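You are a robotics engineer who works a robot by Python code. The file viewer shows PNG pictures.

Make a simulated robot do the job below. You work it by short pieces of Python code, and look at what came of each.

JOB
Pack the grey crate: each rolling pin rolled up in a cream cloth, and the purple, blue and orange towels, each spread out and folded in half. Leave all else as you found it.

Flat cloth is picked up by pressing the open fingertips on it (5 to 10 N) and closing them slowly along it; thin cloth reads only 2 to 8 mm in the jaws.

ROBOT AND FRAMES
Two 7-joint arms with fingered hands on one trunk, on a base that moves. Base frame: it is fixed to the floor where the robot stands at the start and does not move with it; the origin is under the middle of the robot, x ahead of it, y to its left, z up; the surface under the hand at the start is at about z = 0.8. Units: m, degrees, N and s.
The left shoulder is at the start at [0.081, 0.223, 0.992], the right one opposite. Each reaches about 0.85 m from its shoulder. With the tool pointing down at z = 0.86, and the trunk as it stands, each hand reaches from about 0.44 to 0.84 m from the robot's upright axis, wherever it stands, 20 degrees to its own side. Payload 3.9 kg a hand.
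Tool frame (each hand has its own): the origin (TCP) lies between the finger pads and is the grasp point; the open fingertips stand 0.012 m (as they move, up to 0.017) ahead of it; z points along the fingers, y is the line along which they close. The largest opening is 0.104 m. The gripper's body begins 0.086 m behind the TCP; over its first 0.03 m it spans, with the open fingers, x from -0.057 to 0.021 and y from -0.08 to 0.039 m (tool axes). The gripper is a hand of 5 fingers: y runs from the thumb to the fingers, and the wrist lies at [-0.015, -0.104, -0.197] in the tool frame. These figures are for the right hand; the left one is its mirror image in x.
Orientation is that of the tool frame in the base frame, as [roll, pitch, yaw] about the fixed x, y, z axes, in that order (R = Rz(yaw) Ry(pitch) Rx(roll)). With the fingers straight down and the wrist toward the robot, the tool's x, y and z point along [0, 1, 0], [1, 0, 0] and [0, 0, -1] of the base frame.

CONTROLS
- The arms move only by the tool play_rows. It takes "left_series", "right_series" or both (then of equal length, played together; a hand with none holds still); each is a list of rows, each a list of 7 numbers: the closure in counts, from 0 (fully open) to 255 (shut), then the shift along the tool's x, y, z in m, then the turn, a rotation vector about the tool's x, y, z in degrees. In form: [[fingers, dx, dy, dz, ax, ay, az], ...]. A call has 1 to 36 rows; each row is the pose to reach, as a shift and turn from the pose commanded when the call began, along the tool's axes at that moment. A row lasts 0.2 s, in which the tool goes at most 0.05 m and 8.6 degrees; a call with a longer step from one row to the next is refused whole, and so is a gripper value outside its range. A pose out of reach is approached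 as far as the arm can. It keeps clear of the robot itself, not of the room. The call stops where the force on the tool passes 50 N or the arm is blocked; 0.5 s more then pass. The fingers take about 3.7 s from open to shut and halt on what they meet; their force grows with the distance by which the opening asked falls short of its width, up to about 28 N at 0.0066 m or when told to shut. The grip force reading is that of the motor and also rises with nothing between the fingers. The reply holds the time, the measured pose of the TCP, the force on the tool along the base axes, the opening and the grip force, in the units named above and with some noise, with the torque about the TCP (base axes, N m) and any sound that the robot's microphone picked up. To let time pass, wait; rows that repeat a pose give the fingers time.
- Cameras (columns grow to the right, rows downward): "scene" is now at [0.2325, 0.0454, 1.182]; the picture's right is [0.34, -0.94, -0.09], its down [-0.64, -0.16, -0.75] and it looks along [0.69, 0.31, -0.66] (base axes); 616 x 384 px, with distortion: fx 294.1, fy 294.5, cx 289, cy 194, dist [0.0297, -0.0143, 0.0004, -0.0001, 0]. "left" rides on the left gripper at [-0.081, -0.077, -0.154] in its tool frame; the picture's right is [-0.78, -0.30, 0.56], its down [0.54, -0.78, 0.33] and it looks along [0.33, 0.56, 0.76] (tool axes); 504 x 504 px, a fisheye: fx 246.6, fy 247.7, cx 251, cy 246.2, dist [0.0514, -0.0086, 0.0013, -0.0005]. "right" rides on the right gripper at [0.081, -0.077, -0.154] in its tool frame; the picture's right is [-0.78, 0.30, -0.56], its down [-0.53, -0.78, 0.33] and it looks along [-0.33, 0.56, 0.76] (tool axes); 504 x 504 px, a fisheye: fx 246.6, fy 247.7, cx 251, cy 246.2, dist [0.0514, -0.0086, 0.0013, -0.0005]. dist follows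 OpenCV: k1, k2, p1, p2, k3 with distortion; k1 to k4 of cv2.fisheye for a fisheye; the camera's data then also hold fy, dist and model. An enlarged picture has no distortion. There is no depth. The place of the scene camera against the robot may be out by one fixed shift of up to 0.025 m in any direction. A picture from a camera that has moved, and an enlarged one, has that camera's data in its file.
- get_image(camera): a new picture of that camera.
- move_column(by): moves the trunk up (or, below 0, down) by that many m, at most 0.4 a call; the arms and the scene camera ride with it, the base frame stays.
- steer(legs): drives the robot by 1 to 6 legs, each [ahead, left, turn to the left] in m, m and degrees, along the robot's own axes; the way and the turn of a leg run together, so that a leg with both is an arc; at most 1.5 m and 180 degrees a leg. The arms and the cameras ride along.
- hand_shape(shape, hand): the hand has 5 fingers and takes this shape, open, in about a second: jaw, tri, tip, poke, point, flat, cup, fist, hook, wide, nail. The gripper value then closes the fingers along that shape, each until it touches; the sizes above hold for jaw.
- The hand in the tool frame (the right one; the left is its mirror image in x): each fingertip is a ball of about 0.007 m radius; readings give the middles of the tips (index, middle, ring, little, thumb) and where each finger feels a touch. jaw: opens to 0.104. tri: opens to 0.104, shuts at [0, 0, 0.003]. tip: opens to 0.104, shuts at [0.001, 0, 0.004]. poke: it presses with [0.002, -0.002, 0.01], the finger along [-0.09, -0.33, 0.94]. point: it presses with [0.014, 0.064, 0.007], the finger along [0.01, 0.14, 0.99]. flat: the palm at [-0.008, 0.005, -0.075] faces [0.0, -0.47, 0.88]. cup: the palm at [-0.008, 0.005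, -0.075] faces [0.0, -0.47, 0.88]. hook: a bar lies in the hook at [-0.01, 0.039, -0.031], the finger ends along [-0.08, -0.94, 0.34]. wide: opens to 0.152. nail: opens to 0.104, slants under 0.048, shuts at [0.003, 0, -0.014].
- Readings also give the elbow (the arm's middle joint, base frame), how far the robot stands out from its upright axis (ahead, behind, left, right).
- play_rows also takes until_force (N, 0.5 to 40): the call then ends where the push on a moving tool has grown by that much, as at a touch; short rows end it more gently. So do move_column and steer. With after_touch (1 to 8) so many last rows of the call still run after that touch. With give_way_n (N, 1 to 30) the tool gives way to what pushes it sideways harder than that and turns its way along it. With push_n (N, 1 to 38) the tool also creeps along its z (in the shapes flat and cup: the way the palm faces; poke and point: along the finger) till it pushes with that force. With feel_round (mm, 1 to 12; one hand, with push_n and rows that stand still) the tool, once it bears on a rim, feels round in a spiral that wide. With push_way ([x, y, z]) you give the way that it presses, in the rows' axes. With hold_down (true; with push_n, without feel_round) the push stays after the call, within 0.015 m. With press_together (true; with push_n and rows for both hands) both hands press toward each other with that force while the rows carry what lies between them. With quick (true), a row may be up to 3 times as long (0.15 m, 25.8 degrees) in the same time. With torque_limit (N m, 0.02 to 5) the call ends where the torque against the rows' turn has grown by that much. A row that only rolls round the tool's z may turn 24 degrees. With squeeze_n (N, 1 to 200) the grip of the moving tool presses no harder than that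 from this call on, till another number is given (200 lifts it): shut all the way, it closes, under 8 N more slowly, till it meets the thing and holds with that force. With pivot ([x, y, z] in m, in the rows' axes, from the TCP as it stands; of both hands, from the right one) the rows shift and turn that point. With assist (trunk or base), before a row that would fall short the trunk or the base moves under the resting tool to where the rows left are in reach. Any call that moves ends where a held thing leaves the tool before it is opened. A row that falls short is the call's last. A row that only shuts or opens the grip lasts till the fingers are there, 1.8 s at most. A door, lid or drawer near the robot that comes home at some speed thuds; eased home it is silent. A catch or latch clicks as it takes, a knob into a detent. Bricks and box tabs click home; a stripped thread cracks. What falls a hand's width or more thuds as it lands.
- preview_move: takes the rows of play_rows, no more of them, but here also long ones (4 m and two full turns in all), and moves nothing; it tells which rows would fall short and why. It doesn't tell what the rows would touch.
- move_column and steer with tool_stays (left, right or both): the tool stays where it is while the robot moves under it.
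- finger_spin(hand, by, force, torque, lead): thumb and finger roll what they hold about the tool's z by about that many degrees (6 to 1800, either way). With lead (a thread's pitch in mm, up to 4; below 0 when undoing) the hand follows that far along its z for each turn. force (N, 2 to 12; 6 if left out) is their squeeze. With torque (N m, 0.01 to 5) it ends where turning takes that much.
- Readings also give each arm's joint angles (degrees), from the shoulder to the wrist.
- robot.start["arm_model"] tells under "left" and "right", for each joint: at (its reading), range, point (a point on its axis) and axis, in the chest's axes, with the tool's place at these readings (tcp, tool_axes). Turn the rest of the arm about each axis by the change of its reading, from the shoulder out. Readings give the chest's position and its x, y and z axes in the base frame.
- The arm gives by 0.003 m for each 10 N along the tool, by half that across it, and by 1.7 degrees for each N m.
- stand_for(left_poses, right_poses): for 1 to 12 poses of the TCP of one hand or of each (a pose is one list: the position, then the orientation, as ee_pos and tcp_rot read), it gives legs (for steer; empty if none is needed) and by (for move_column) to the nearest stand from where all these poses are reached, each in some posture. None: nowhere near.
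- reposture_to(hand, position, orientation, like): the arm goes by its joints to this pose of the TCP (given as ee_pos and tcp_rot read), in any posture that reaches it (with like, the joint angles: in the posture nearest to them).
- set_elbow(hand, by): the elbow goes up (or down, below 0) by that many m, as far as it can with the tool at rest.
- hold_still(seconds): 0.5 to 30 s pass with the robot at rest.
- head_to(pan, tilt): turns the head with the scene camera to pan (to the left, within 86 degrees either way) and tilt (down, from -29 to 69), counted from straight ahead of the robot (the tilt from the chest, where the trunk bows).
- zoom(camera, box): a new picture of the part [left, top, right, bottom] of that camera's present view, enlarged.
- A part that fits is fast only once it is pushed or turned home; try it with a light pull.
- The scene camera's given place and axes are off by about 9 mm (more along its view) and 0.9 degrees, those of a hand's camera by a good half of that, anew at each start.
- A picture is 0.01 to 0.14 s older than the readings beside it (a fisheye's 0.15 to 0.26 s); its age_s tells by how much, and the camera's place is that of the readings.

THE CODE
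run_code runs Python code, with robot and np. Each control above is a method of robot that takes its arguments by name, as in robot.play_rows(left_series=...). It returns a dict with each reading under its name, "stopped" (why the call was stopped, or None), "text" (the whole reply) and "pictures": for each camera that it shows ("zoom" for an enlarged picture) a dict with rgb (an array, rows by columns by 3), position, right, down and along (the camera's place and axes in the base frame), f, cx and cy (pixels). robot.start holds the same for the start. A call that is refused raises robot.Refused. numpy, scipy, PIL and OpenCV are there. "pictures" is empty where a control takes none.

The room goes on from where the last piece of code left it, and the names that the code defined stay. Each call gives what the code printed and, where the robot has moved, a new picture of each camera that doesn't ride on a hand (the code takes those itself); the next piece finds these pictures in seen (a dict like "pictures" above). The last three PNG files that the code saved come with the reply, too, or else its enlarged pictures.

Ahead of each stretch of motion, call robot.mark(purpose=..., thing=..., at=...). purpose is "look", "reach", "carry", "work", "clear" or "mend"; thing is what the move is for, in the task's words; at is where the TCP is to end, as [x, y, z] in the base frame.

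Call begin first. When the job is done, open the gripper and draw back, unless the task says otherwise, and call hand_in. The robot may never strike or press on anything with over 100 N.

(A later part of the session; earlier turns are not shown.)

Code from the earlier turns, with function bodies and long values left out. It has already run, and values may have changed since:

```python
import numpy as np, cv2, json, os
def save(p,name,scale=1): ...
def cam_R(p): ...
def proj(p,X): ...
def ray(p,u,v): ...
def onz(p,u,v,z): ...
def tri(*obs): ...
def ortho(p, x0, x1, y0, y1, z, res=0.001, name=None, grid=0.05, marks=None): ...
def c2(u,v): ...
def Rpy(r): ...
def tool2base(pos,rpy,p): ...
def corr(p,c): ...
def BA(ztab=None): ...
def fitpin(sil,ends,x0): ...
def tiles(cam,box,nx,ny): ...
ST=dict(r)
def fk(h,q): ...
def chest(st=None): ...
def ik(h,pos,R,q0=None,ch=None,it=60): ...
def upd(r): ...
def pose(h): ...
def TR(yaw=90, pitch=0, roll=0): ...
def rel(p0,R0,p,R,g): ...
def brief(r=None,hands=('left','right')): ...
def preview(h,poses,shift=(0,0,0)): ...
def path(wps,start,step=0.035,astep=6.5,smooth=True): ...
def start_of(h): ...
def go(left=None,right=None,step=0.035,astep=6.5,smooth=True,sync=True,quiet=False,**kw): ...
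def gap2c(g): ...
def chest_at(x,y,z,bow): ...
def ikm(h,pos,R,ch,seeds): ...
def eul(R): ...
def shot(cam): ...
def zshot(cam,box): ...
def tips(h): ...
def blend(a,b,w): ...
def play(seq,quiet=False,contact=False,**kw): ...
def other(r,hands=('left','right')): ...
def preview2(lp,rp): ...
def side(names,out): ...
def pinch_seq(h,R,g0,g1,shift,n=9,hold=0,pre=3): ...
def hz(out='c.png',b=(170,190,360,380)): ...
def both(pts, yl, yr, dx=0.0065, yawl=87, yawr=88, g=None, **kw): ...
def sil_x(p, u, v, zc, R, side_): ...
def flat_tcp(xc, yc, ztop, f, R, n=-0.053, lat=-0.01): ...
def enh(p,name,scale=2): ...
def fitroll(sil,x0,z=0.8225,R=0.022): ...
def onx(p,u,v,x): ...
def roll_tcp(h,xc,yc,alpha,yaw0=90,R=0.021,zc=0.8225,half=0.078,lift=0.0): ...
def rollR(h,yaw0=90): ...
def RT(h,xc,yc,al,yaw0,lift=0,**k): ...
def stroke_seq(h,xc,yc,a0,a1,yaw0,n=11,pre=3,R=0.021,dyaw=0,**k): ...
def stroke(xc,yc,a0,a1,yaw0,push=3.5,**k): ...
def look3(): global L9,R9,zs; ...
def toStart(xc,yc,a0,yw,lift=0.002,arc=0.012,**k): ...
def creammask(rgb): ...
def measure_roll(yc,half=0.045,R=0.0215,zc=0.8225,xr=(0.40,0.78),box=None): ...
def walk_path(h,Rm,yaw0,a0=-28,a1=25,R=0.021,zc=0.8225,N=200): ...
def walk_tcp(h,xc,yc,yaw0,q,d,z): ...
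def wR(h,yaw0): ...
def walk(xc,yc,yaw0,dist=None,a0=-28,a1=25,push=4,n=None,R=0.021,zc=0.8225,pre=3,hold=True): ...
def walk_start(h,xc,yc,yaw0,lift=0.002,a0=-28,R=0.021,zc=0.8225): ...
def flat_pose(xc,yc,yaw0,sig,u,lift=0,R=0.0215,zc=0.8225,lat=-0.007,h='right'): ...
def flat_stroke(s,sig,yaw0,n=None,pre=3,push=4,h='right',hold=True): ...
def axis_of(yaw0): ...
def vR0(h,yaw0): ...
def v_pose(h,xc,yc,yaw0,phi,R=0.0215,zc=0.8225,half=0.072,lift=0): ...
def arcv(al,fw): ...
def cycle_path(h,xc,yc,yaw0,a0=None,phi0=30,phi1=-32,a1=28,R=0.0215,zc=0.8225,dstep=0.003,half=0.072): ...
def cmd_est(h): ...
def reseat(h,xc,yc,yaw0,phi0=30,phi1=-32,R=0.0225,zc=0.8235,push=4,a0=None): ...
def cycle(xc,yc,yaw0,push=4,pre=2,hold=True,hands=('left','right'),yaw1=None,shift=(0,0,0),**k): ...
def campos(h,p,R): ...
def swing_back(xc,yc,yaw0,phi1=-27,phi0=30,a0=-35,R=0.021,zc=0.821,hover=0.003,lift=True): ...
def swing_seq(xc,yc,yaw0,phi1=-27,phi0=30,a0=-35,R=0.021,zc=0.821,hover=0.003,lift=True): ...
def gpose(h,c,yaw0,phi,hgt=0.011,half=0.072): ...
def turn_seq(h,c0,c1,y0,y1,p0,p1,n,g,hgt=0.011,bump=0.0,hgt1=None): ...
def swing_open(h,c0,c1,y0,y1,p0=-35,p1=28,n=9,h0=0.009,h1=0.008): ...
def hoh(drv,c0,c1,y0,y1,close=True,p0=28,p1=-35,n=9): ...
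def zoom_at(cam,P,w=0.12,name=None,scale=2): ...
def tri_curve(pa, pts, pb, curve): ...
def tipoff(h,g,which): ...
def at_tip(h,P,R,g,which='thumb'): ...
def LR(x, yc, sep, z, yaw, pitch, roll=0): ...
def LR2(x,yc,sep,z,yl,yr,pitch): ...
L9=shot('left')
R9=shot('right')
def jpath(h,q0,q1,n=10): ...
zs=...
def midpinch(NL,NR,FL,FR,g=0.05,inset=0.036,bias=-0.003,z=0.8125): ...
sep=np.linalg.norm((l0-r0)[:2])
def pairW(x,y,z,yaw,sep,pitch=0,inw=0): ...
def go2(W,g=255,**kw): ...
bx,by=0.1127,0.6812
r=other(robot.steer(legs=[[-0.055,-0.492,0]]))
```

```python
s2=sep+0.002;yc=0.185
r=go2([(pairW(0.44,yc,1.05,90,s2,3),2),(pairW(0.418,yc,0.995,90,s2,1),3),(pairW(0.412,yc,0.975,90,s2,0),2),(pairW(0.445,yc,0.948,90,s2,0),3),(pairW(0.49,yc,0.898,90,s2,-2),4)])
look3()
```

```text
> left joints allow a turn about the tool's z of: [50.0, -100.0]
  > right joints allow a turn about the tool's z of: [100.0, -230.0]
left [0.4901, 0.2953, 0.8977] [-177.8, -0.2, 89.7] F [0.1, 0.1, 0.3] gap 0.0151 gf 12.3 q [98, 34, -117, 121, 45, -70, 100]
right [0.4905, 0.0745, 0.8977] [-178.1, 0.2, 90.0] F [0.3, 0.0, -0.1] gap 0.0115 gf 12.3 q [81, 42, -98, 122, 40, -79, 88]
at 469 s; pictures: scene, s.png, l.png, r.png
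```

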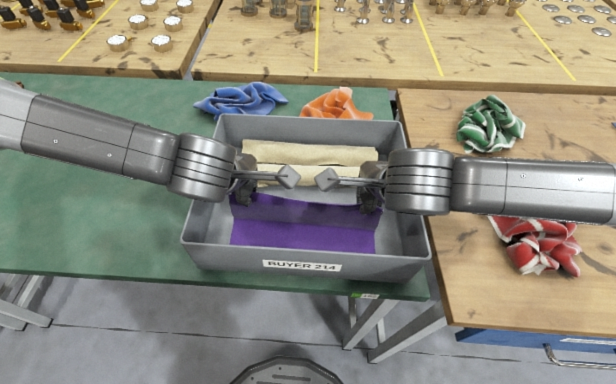

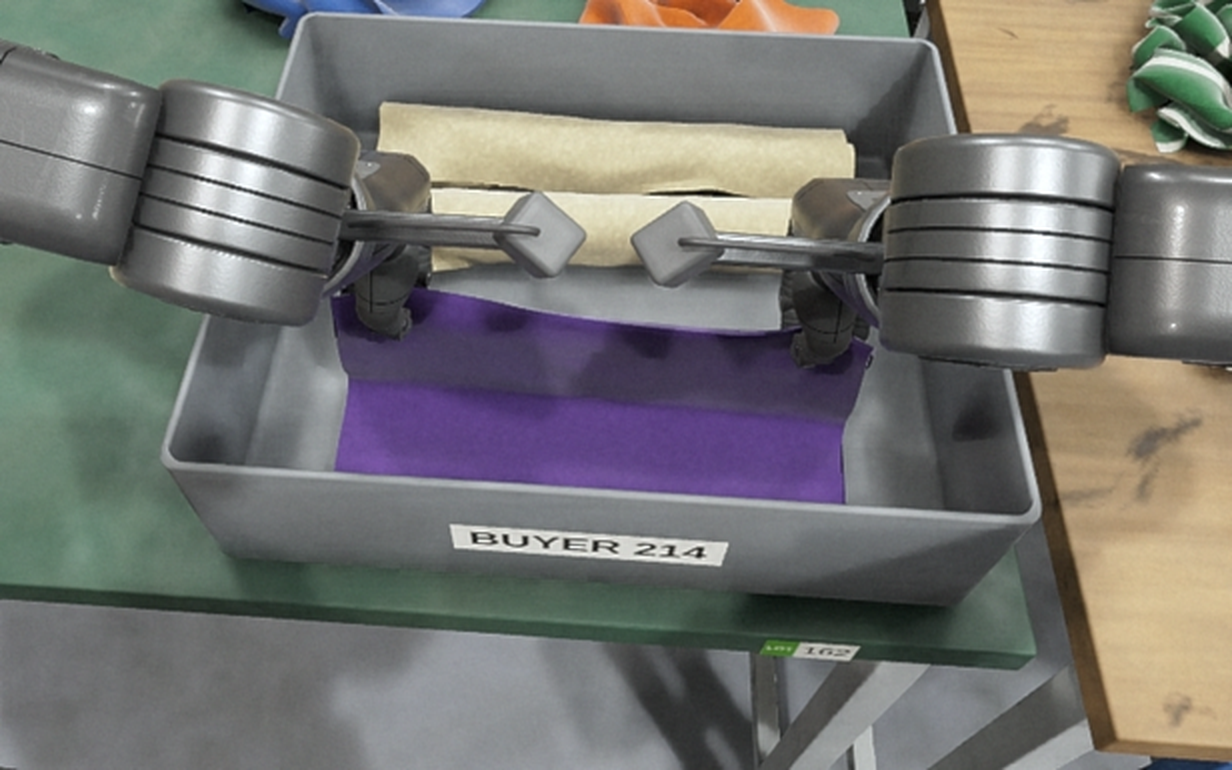

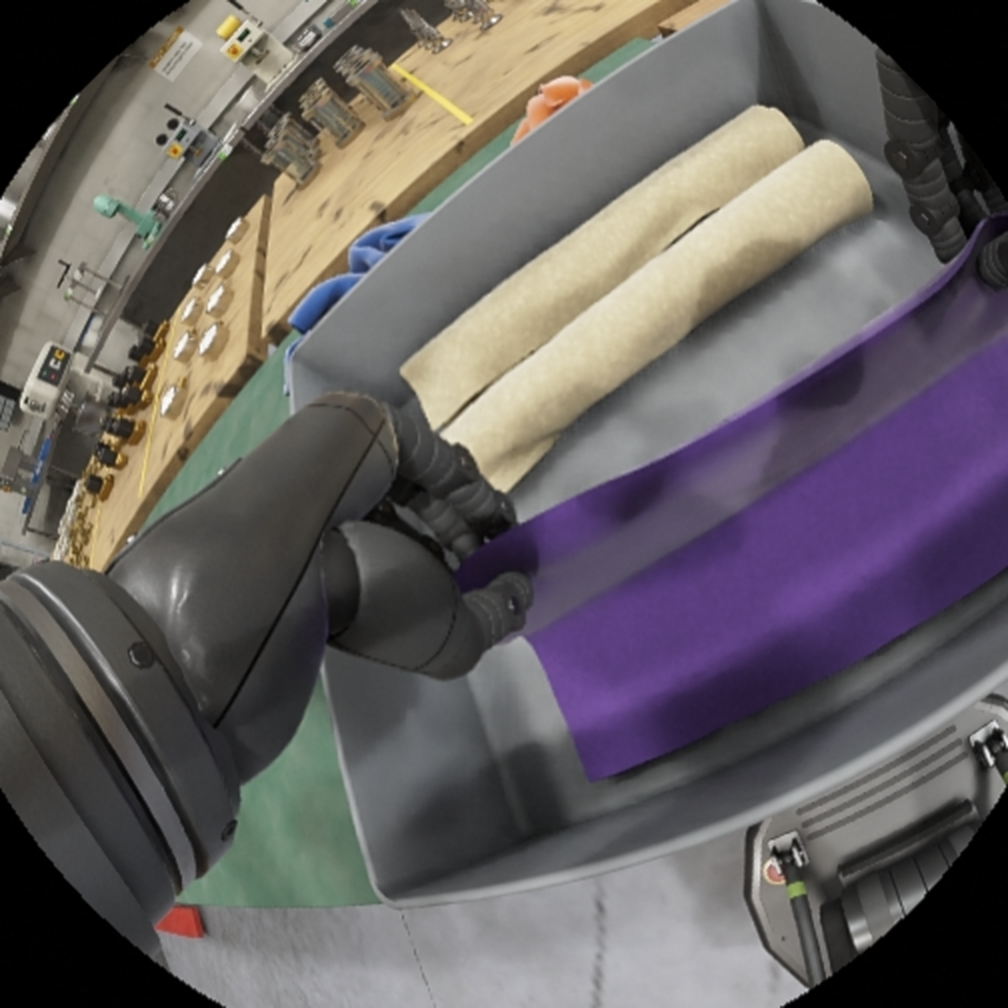

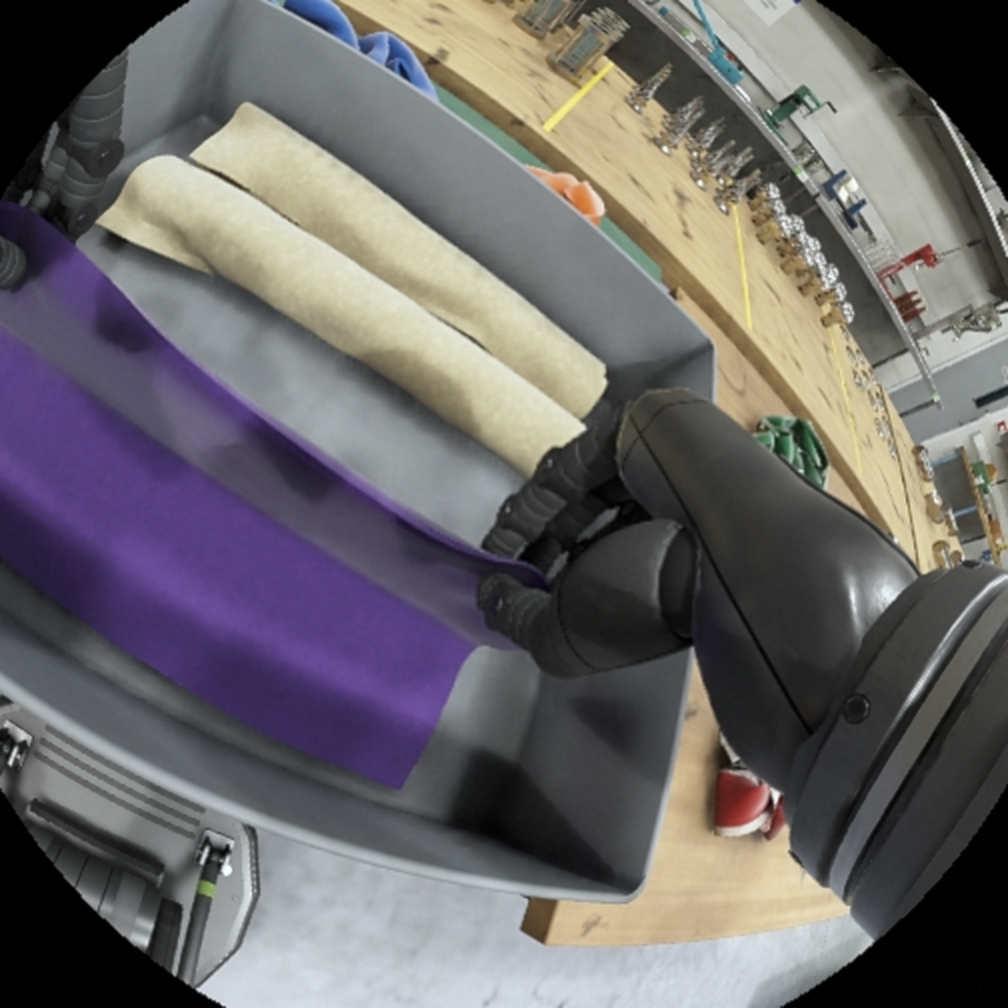

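```python
a=zshot('left',[235,290,355,410]);b=zshot('right',[150,295,270,415]);save(a,'a.png',2);save(b,'b.png',2)
c=zshot('scene',[340,195,400,260]);save(c,'c.png',2)
print(onz(L9,*c2(592,780),0.813),onz(R9,*c2(402,788),0.813))
```

```text
[0.40985393 0.33329654 0.813     ] [0.40404803 0.04422256 0.813     ]
at 469 s; pictures: a.png, b.png, c.png
```

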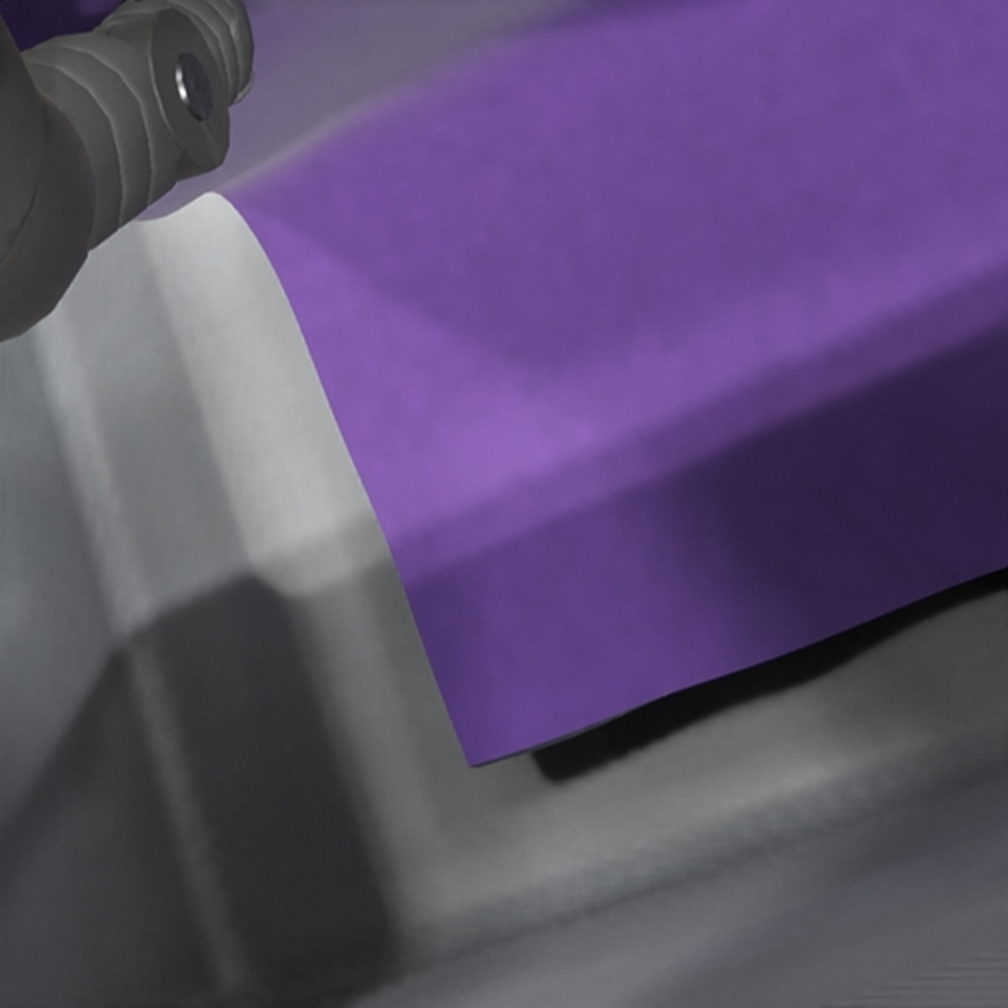

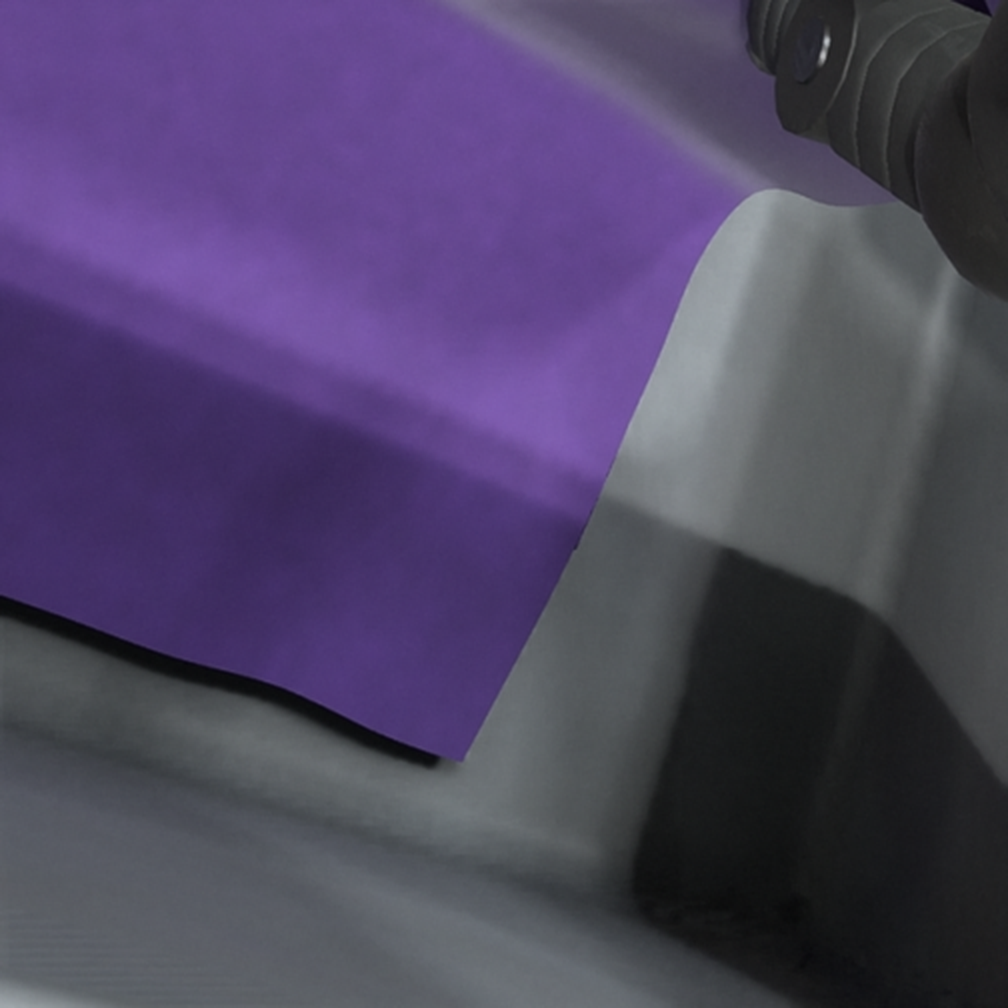

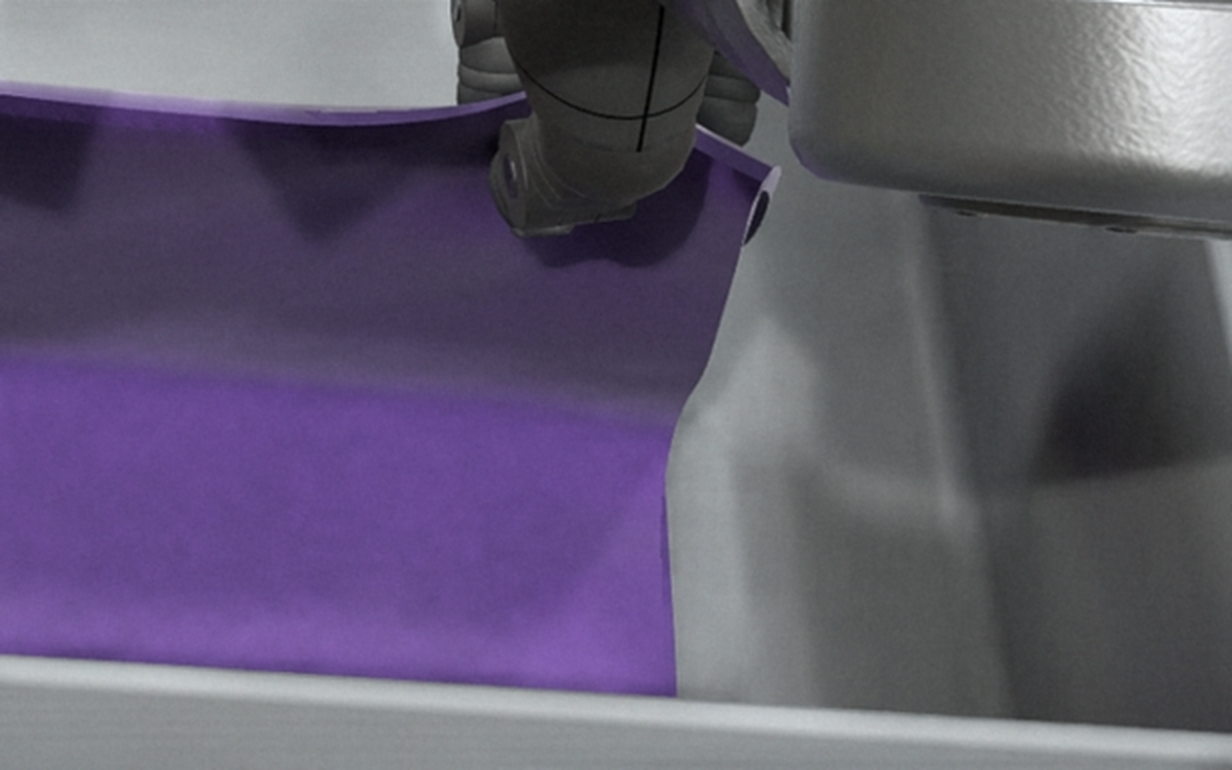

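```python
for uv in ((577,549),(600,497),(462,762)): print(uv,onz(b,*c2(*uv),0.809))
for uv in ((665,490),(662,555),(670,600),(676,692)): print(uv,onz(c,*c2(*uv),0.809))
print(tri((b,*c2(577,549)),(c,*c2(670,600))),tri((b,*c2(577,549)),(c,*c2(665,490))),tri((b,*c2(577,549)),(c,*c2(662,555))))
d=zoom_at('right',np.array([0.44,0.04,0.812]),40,'d.png');e=zoom_at('scene',np.array([0.46,0.04,0.812]),30,'e.png');f=zoom_at('scene',np.array([0.46,0.335,0.812]),36,'f.png')
print(b['position'],c['position'],a['position'])
```

```text
(577, 549) [0.43097993 0.03690409 0.809     ]
(600, 497) [0.43845303 0.03623287 0.809     ]
(462, 762) [0.40215474 0.04239498 0.809     ]
(665, 490) [0.4801931  0.03555919 0.809     ]
(662, 555) [0.46729935 0.03719249 0.809     ]
(670, 600) [0.45869295 0.03656017 0.809     ]
(676, 692) [0.44139372 0.03705799 0.809     ]
(array([0.4309, 0.0547, 0.8571]), [0.0053, 0.0053]) (array([0.4307, 0.0663, 0.8893]), [0.009, 0.009]) (array([0.4307, 0.0602, 0.8711]), [0.0065, 0.0065])
[0.42020817 0.15429247 1.05177899] [0.1751928  0.18781441 1.36216027] [0.41991446 0.21590644 1.05449169]
at 469 s; pictures: d.png, e.png, f.png
```

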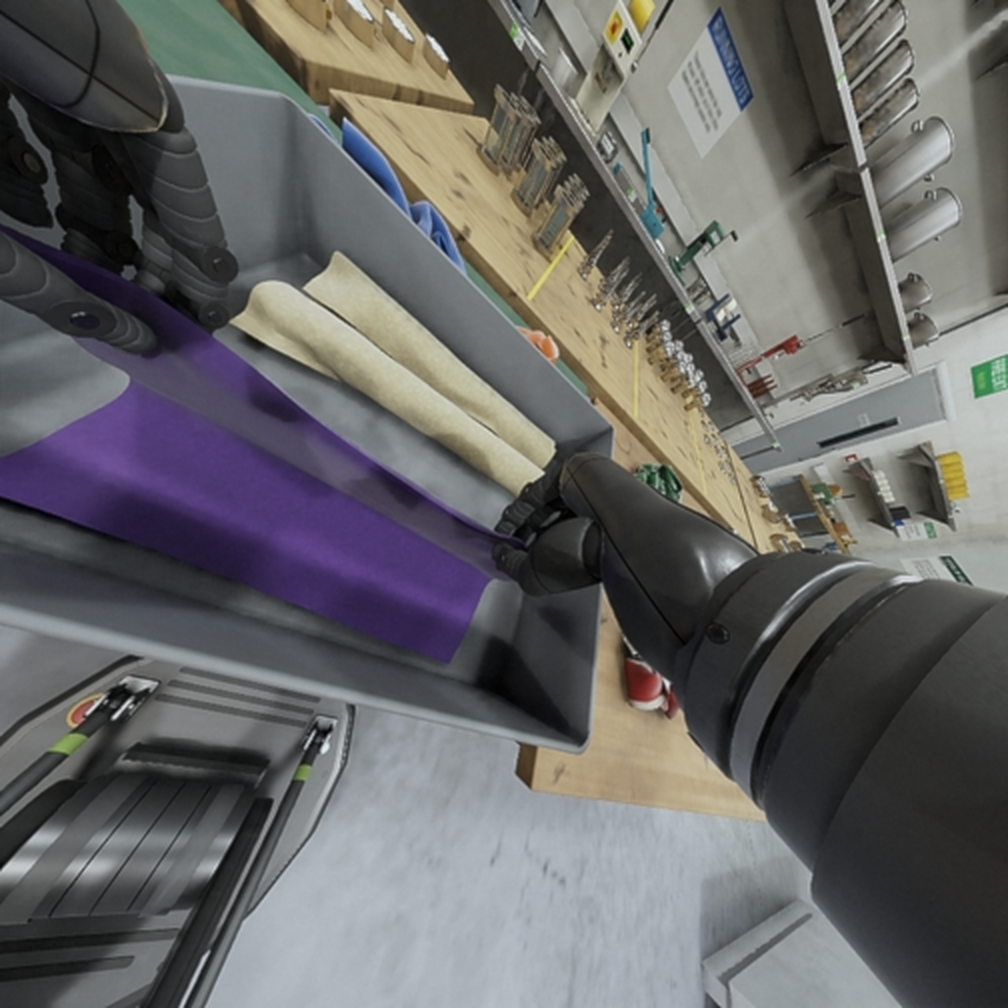

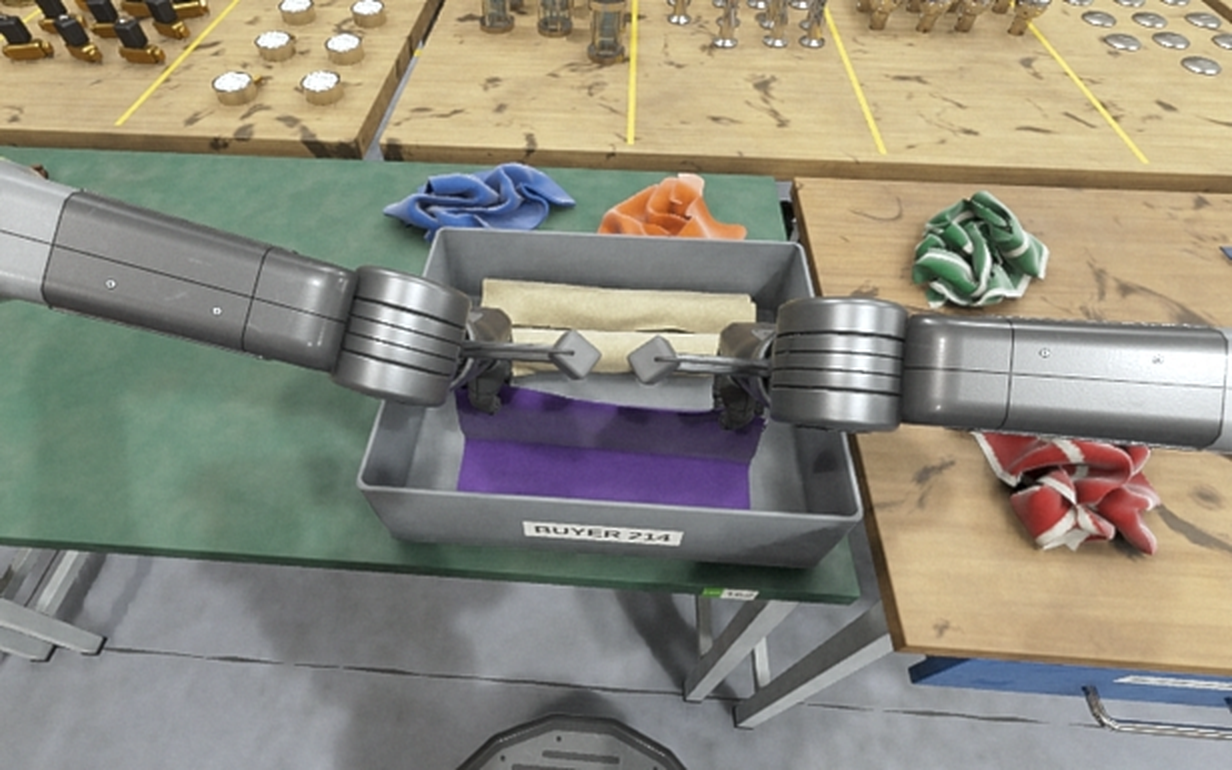

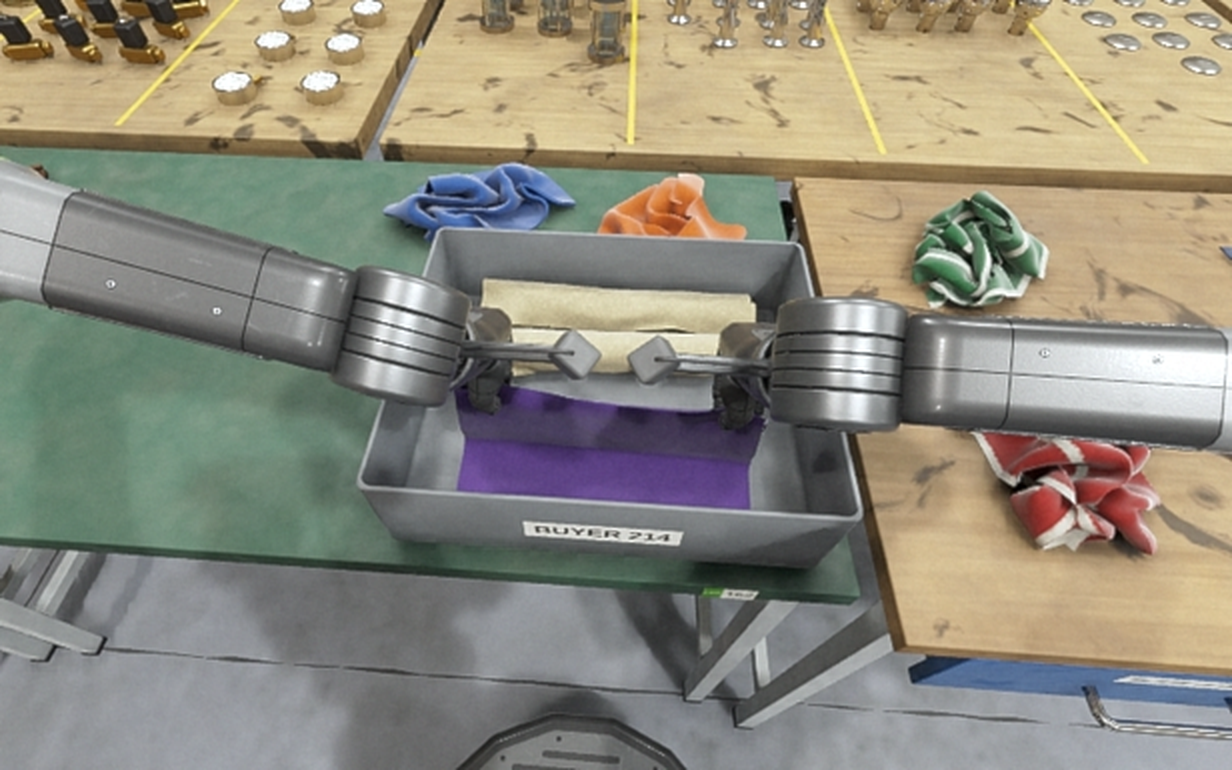

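```python
d=zoom_at('right',np.array([0.44,0.04,0.812]),0.07,'d.png');e=zoom_at('scene',np.array([0.475,0.04,0.82]),0.08,'e.png');f=zoom_at('scene',np.array([0.475,0.335,0.82]),0.09,'f.png')
```

```text
at 469 s; pictures: d.png, e.png, f.png
```

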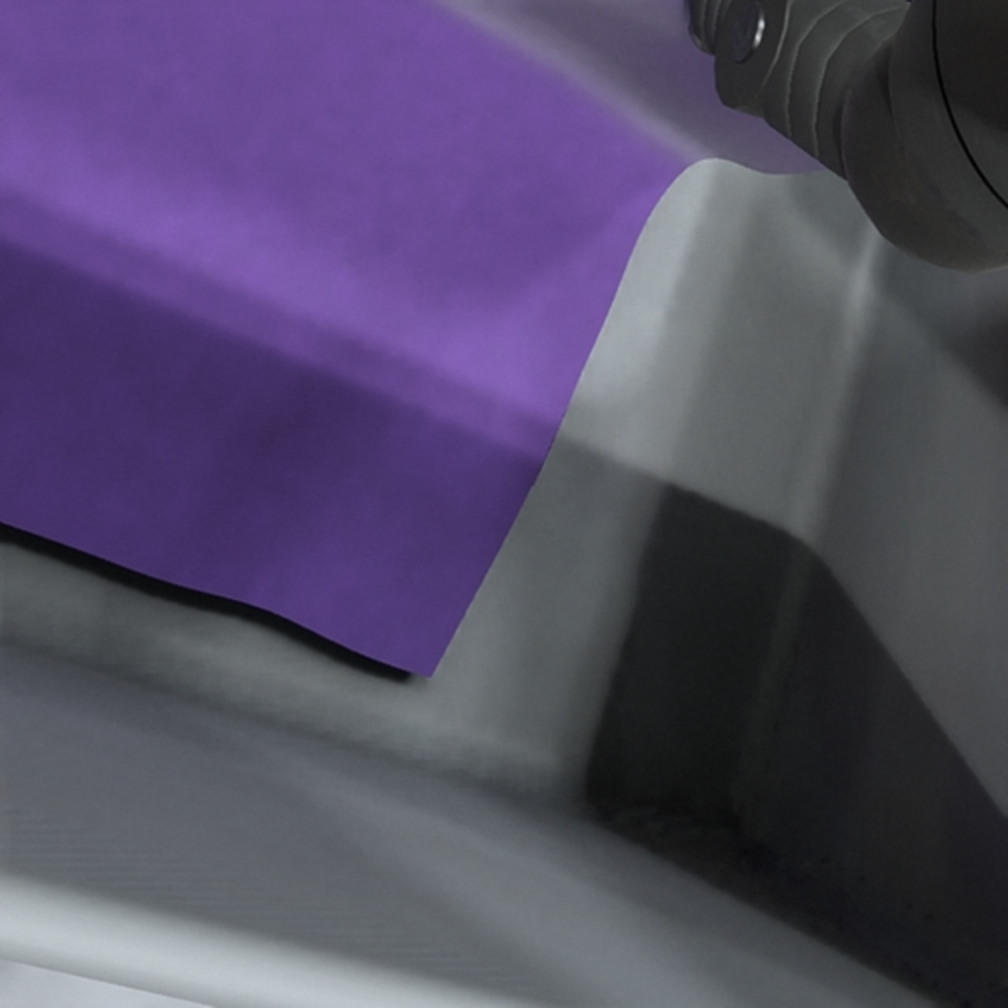

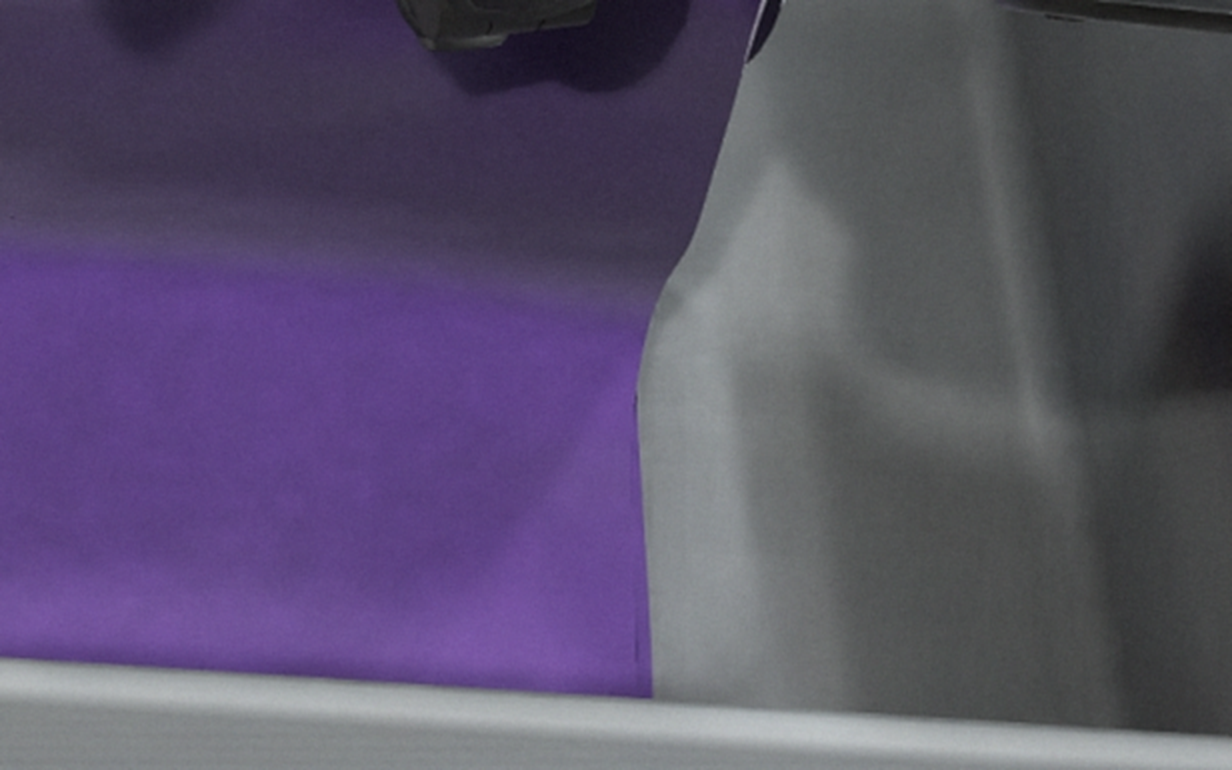

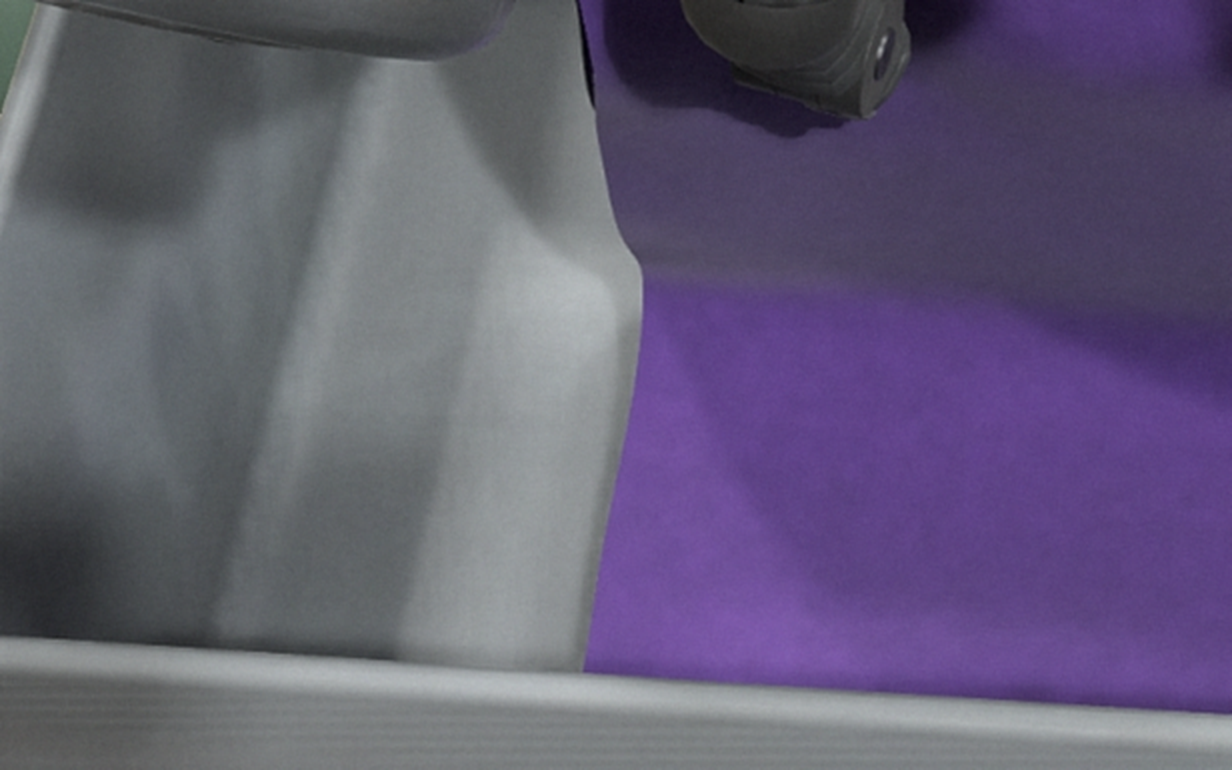

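```python
r=go2([(pairW(0.527,yc,0.858,90,s2,-4),3),(pairW(0.549,yc,0.831,90,s2,-5),3)])
look3()
```

```text
> left joints allow a turn about the tool's z of: [40.0, -130.0]
  > right joints allow a turn about the tool's z of: [130.0, -50.0]
left [0.5493, 0.2952, 0.8314] [-175.2, 0.0, 90.1] F [0.4, 0.1, 0.1] gap 0.0151 gf 12.0 q [90, 29, -119, 102, 45, -58, 94]
right [0.5489, 0.075, 0.8311] [-175.0, 0.1, 90.0] F [0.4, -0.2, 0.0] gap 0.0115 gf 11.8 q [76, 36, -100, 103, 40, -67, 82]
at 470 s; pictures: scene, s.png, l.png, r.png
```

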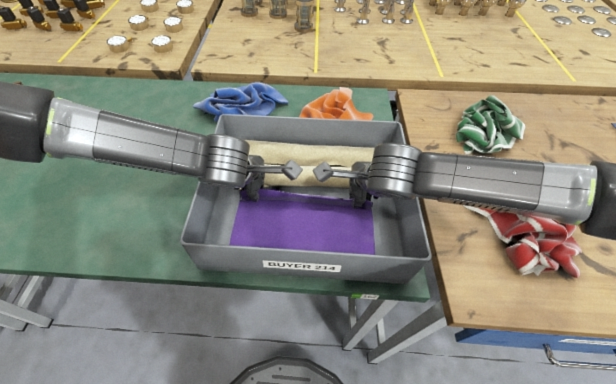

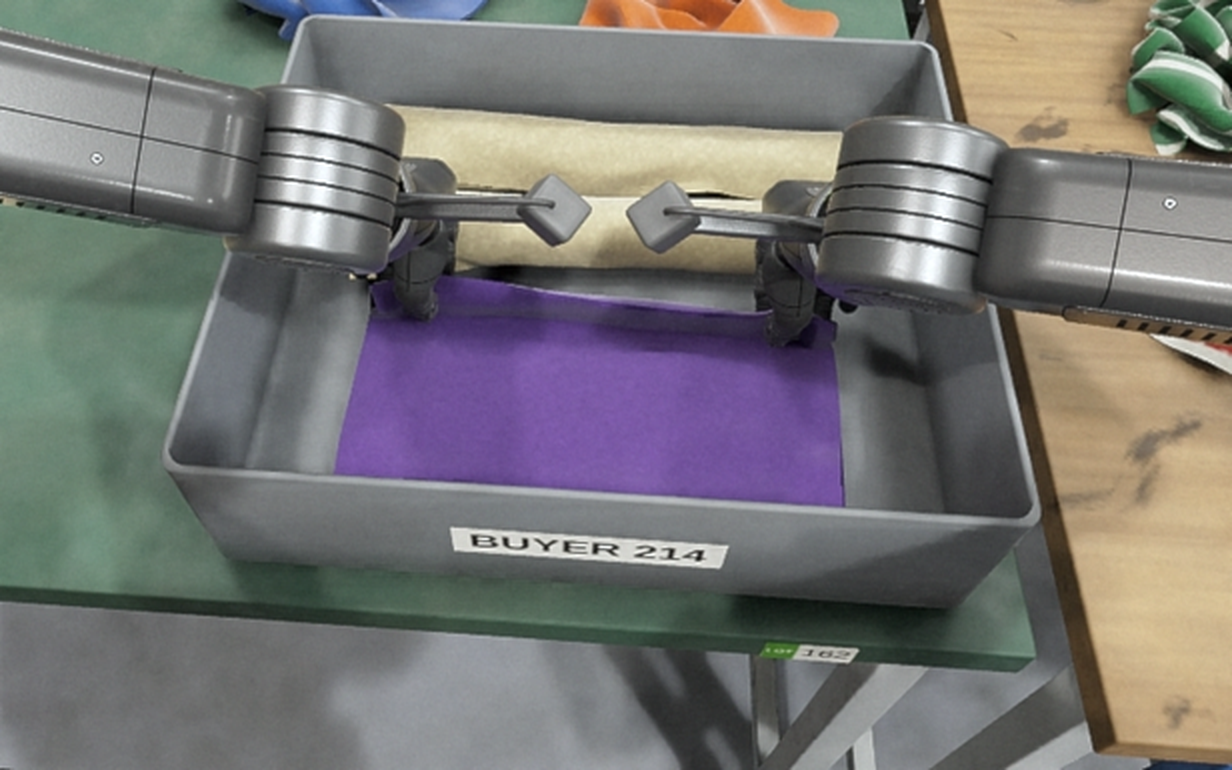

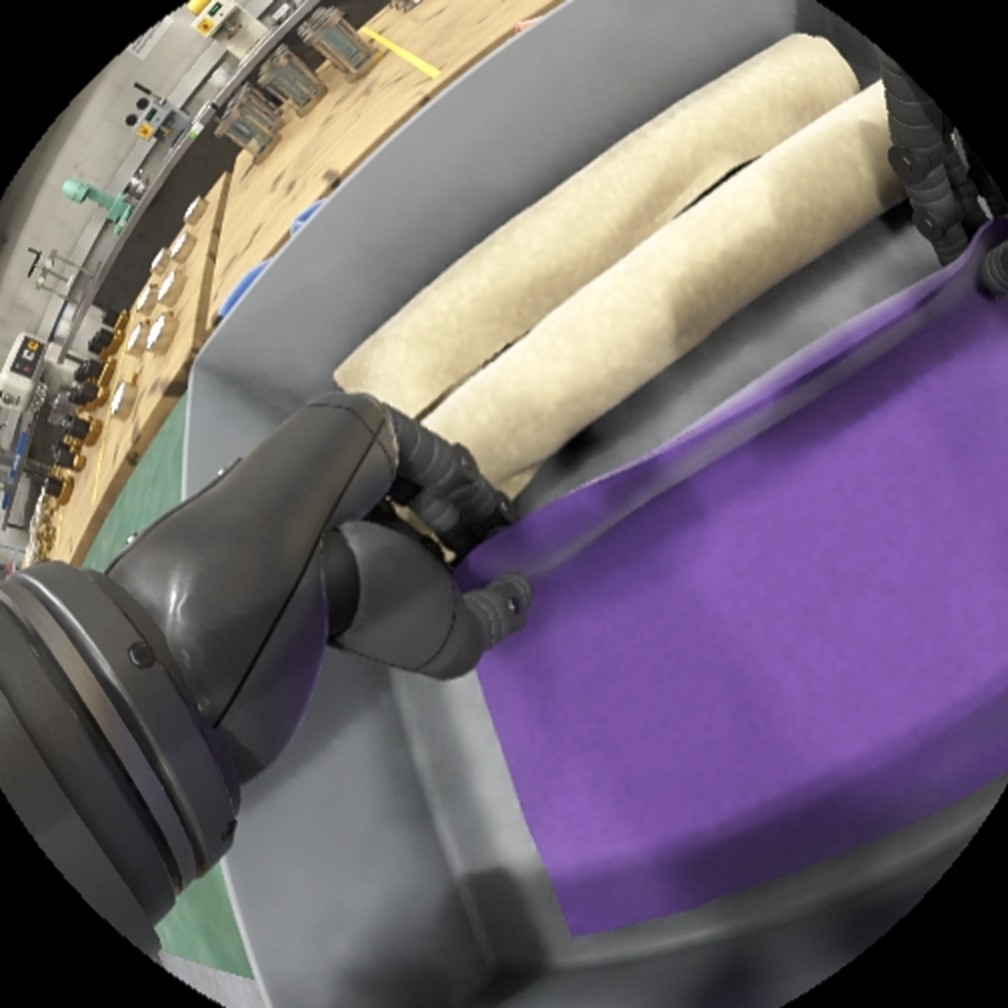

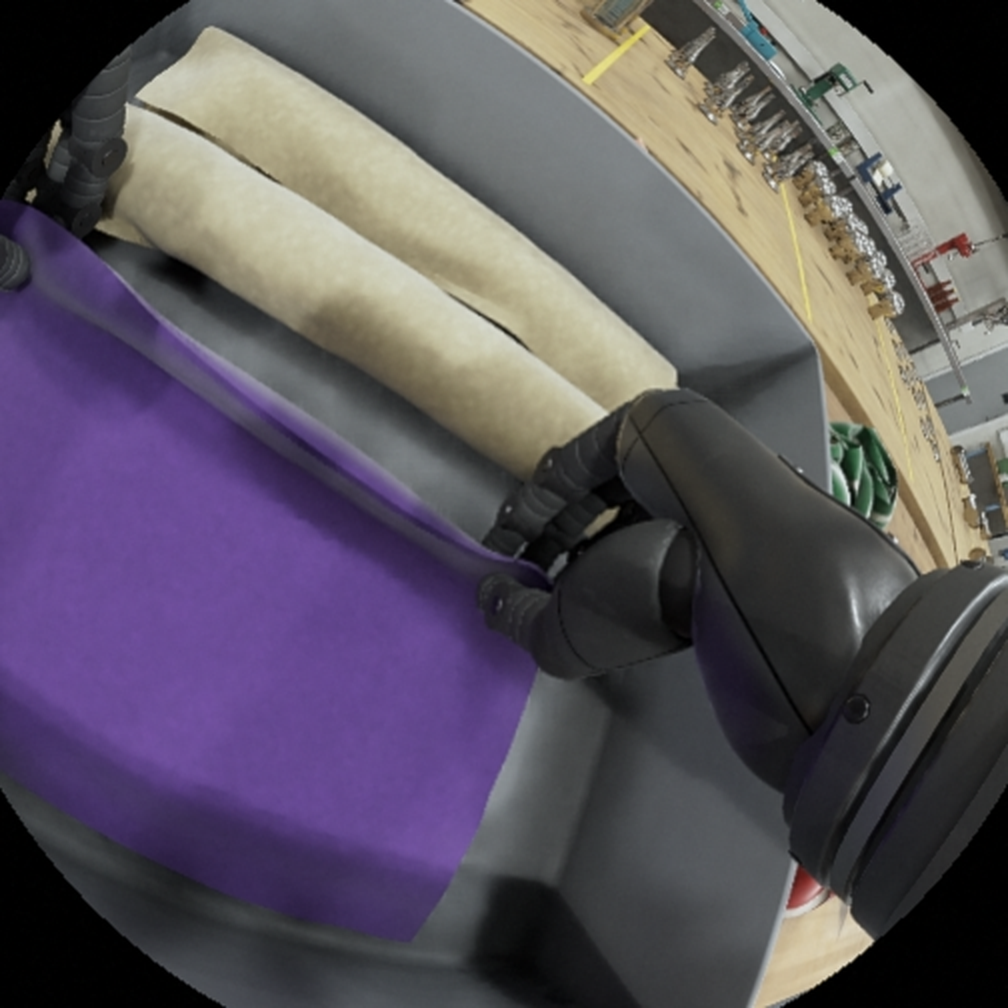

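```python
robot.mark(purpose='clear',thing='purple towel',at=[0.57,0.185,0.98])
c=gap2c(0.028)
r=go2([(pairW(0.550,yc,0.834,90,s2,-4),4,c),(pairW(0.558,yc,0.852,90,s2,-2),3,c),(pairW(0.572,yc,0.885,90,s2,0),3,c),(pairW(0.58,yc,0.97,90,s2+0.01,6),3,gap2c(0.04))])
look3()
```

```text
> left joints allow a turn about the tool's z of: [40.0, -110.0]
  > right joints allow a turn about the tool's z of: [110.0, -220.0]
left [0.5805, 0.3008, 0.97] [174.1, 0.2, 90.2] F [0.3, 0.0, 0.2] gap 0.0384 gf 0.1 q [105, 34, -114, 110, 49, -65, 92]
right [0.5807, 0.0696, 0.9702] [174.2, -0.1, 90.0] F [0.5, 0.0, -0.3] gap 0.0395 gf 0.1 q [89, 40, -95, 112, 44, -74, 80]
at 473 s; pictures: scene, s.png, l.png, r.png
```

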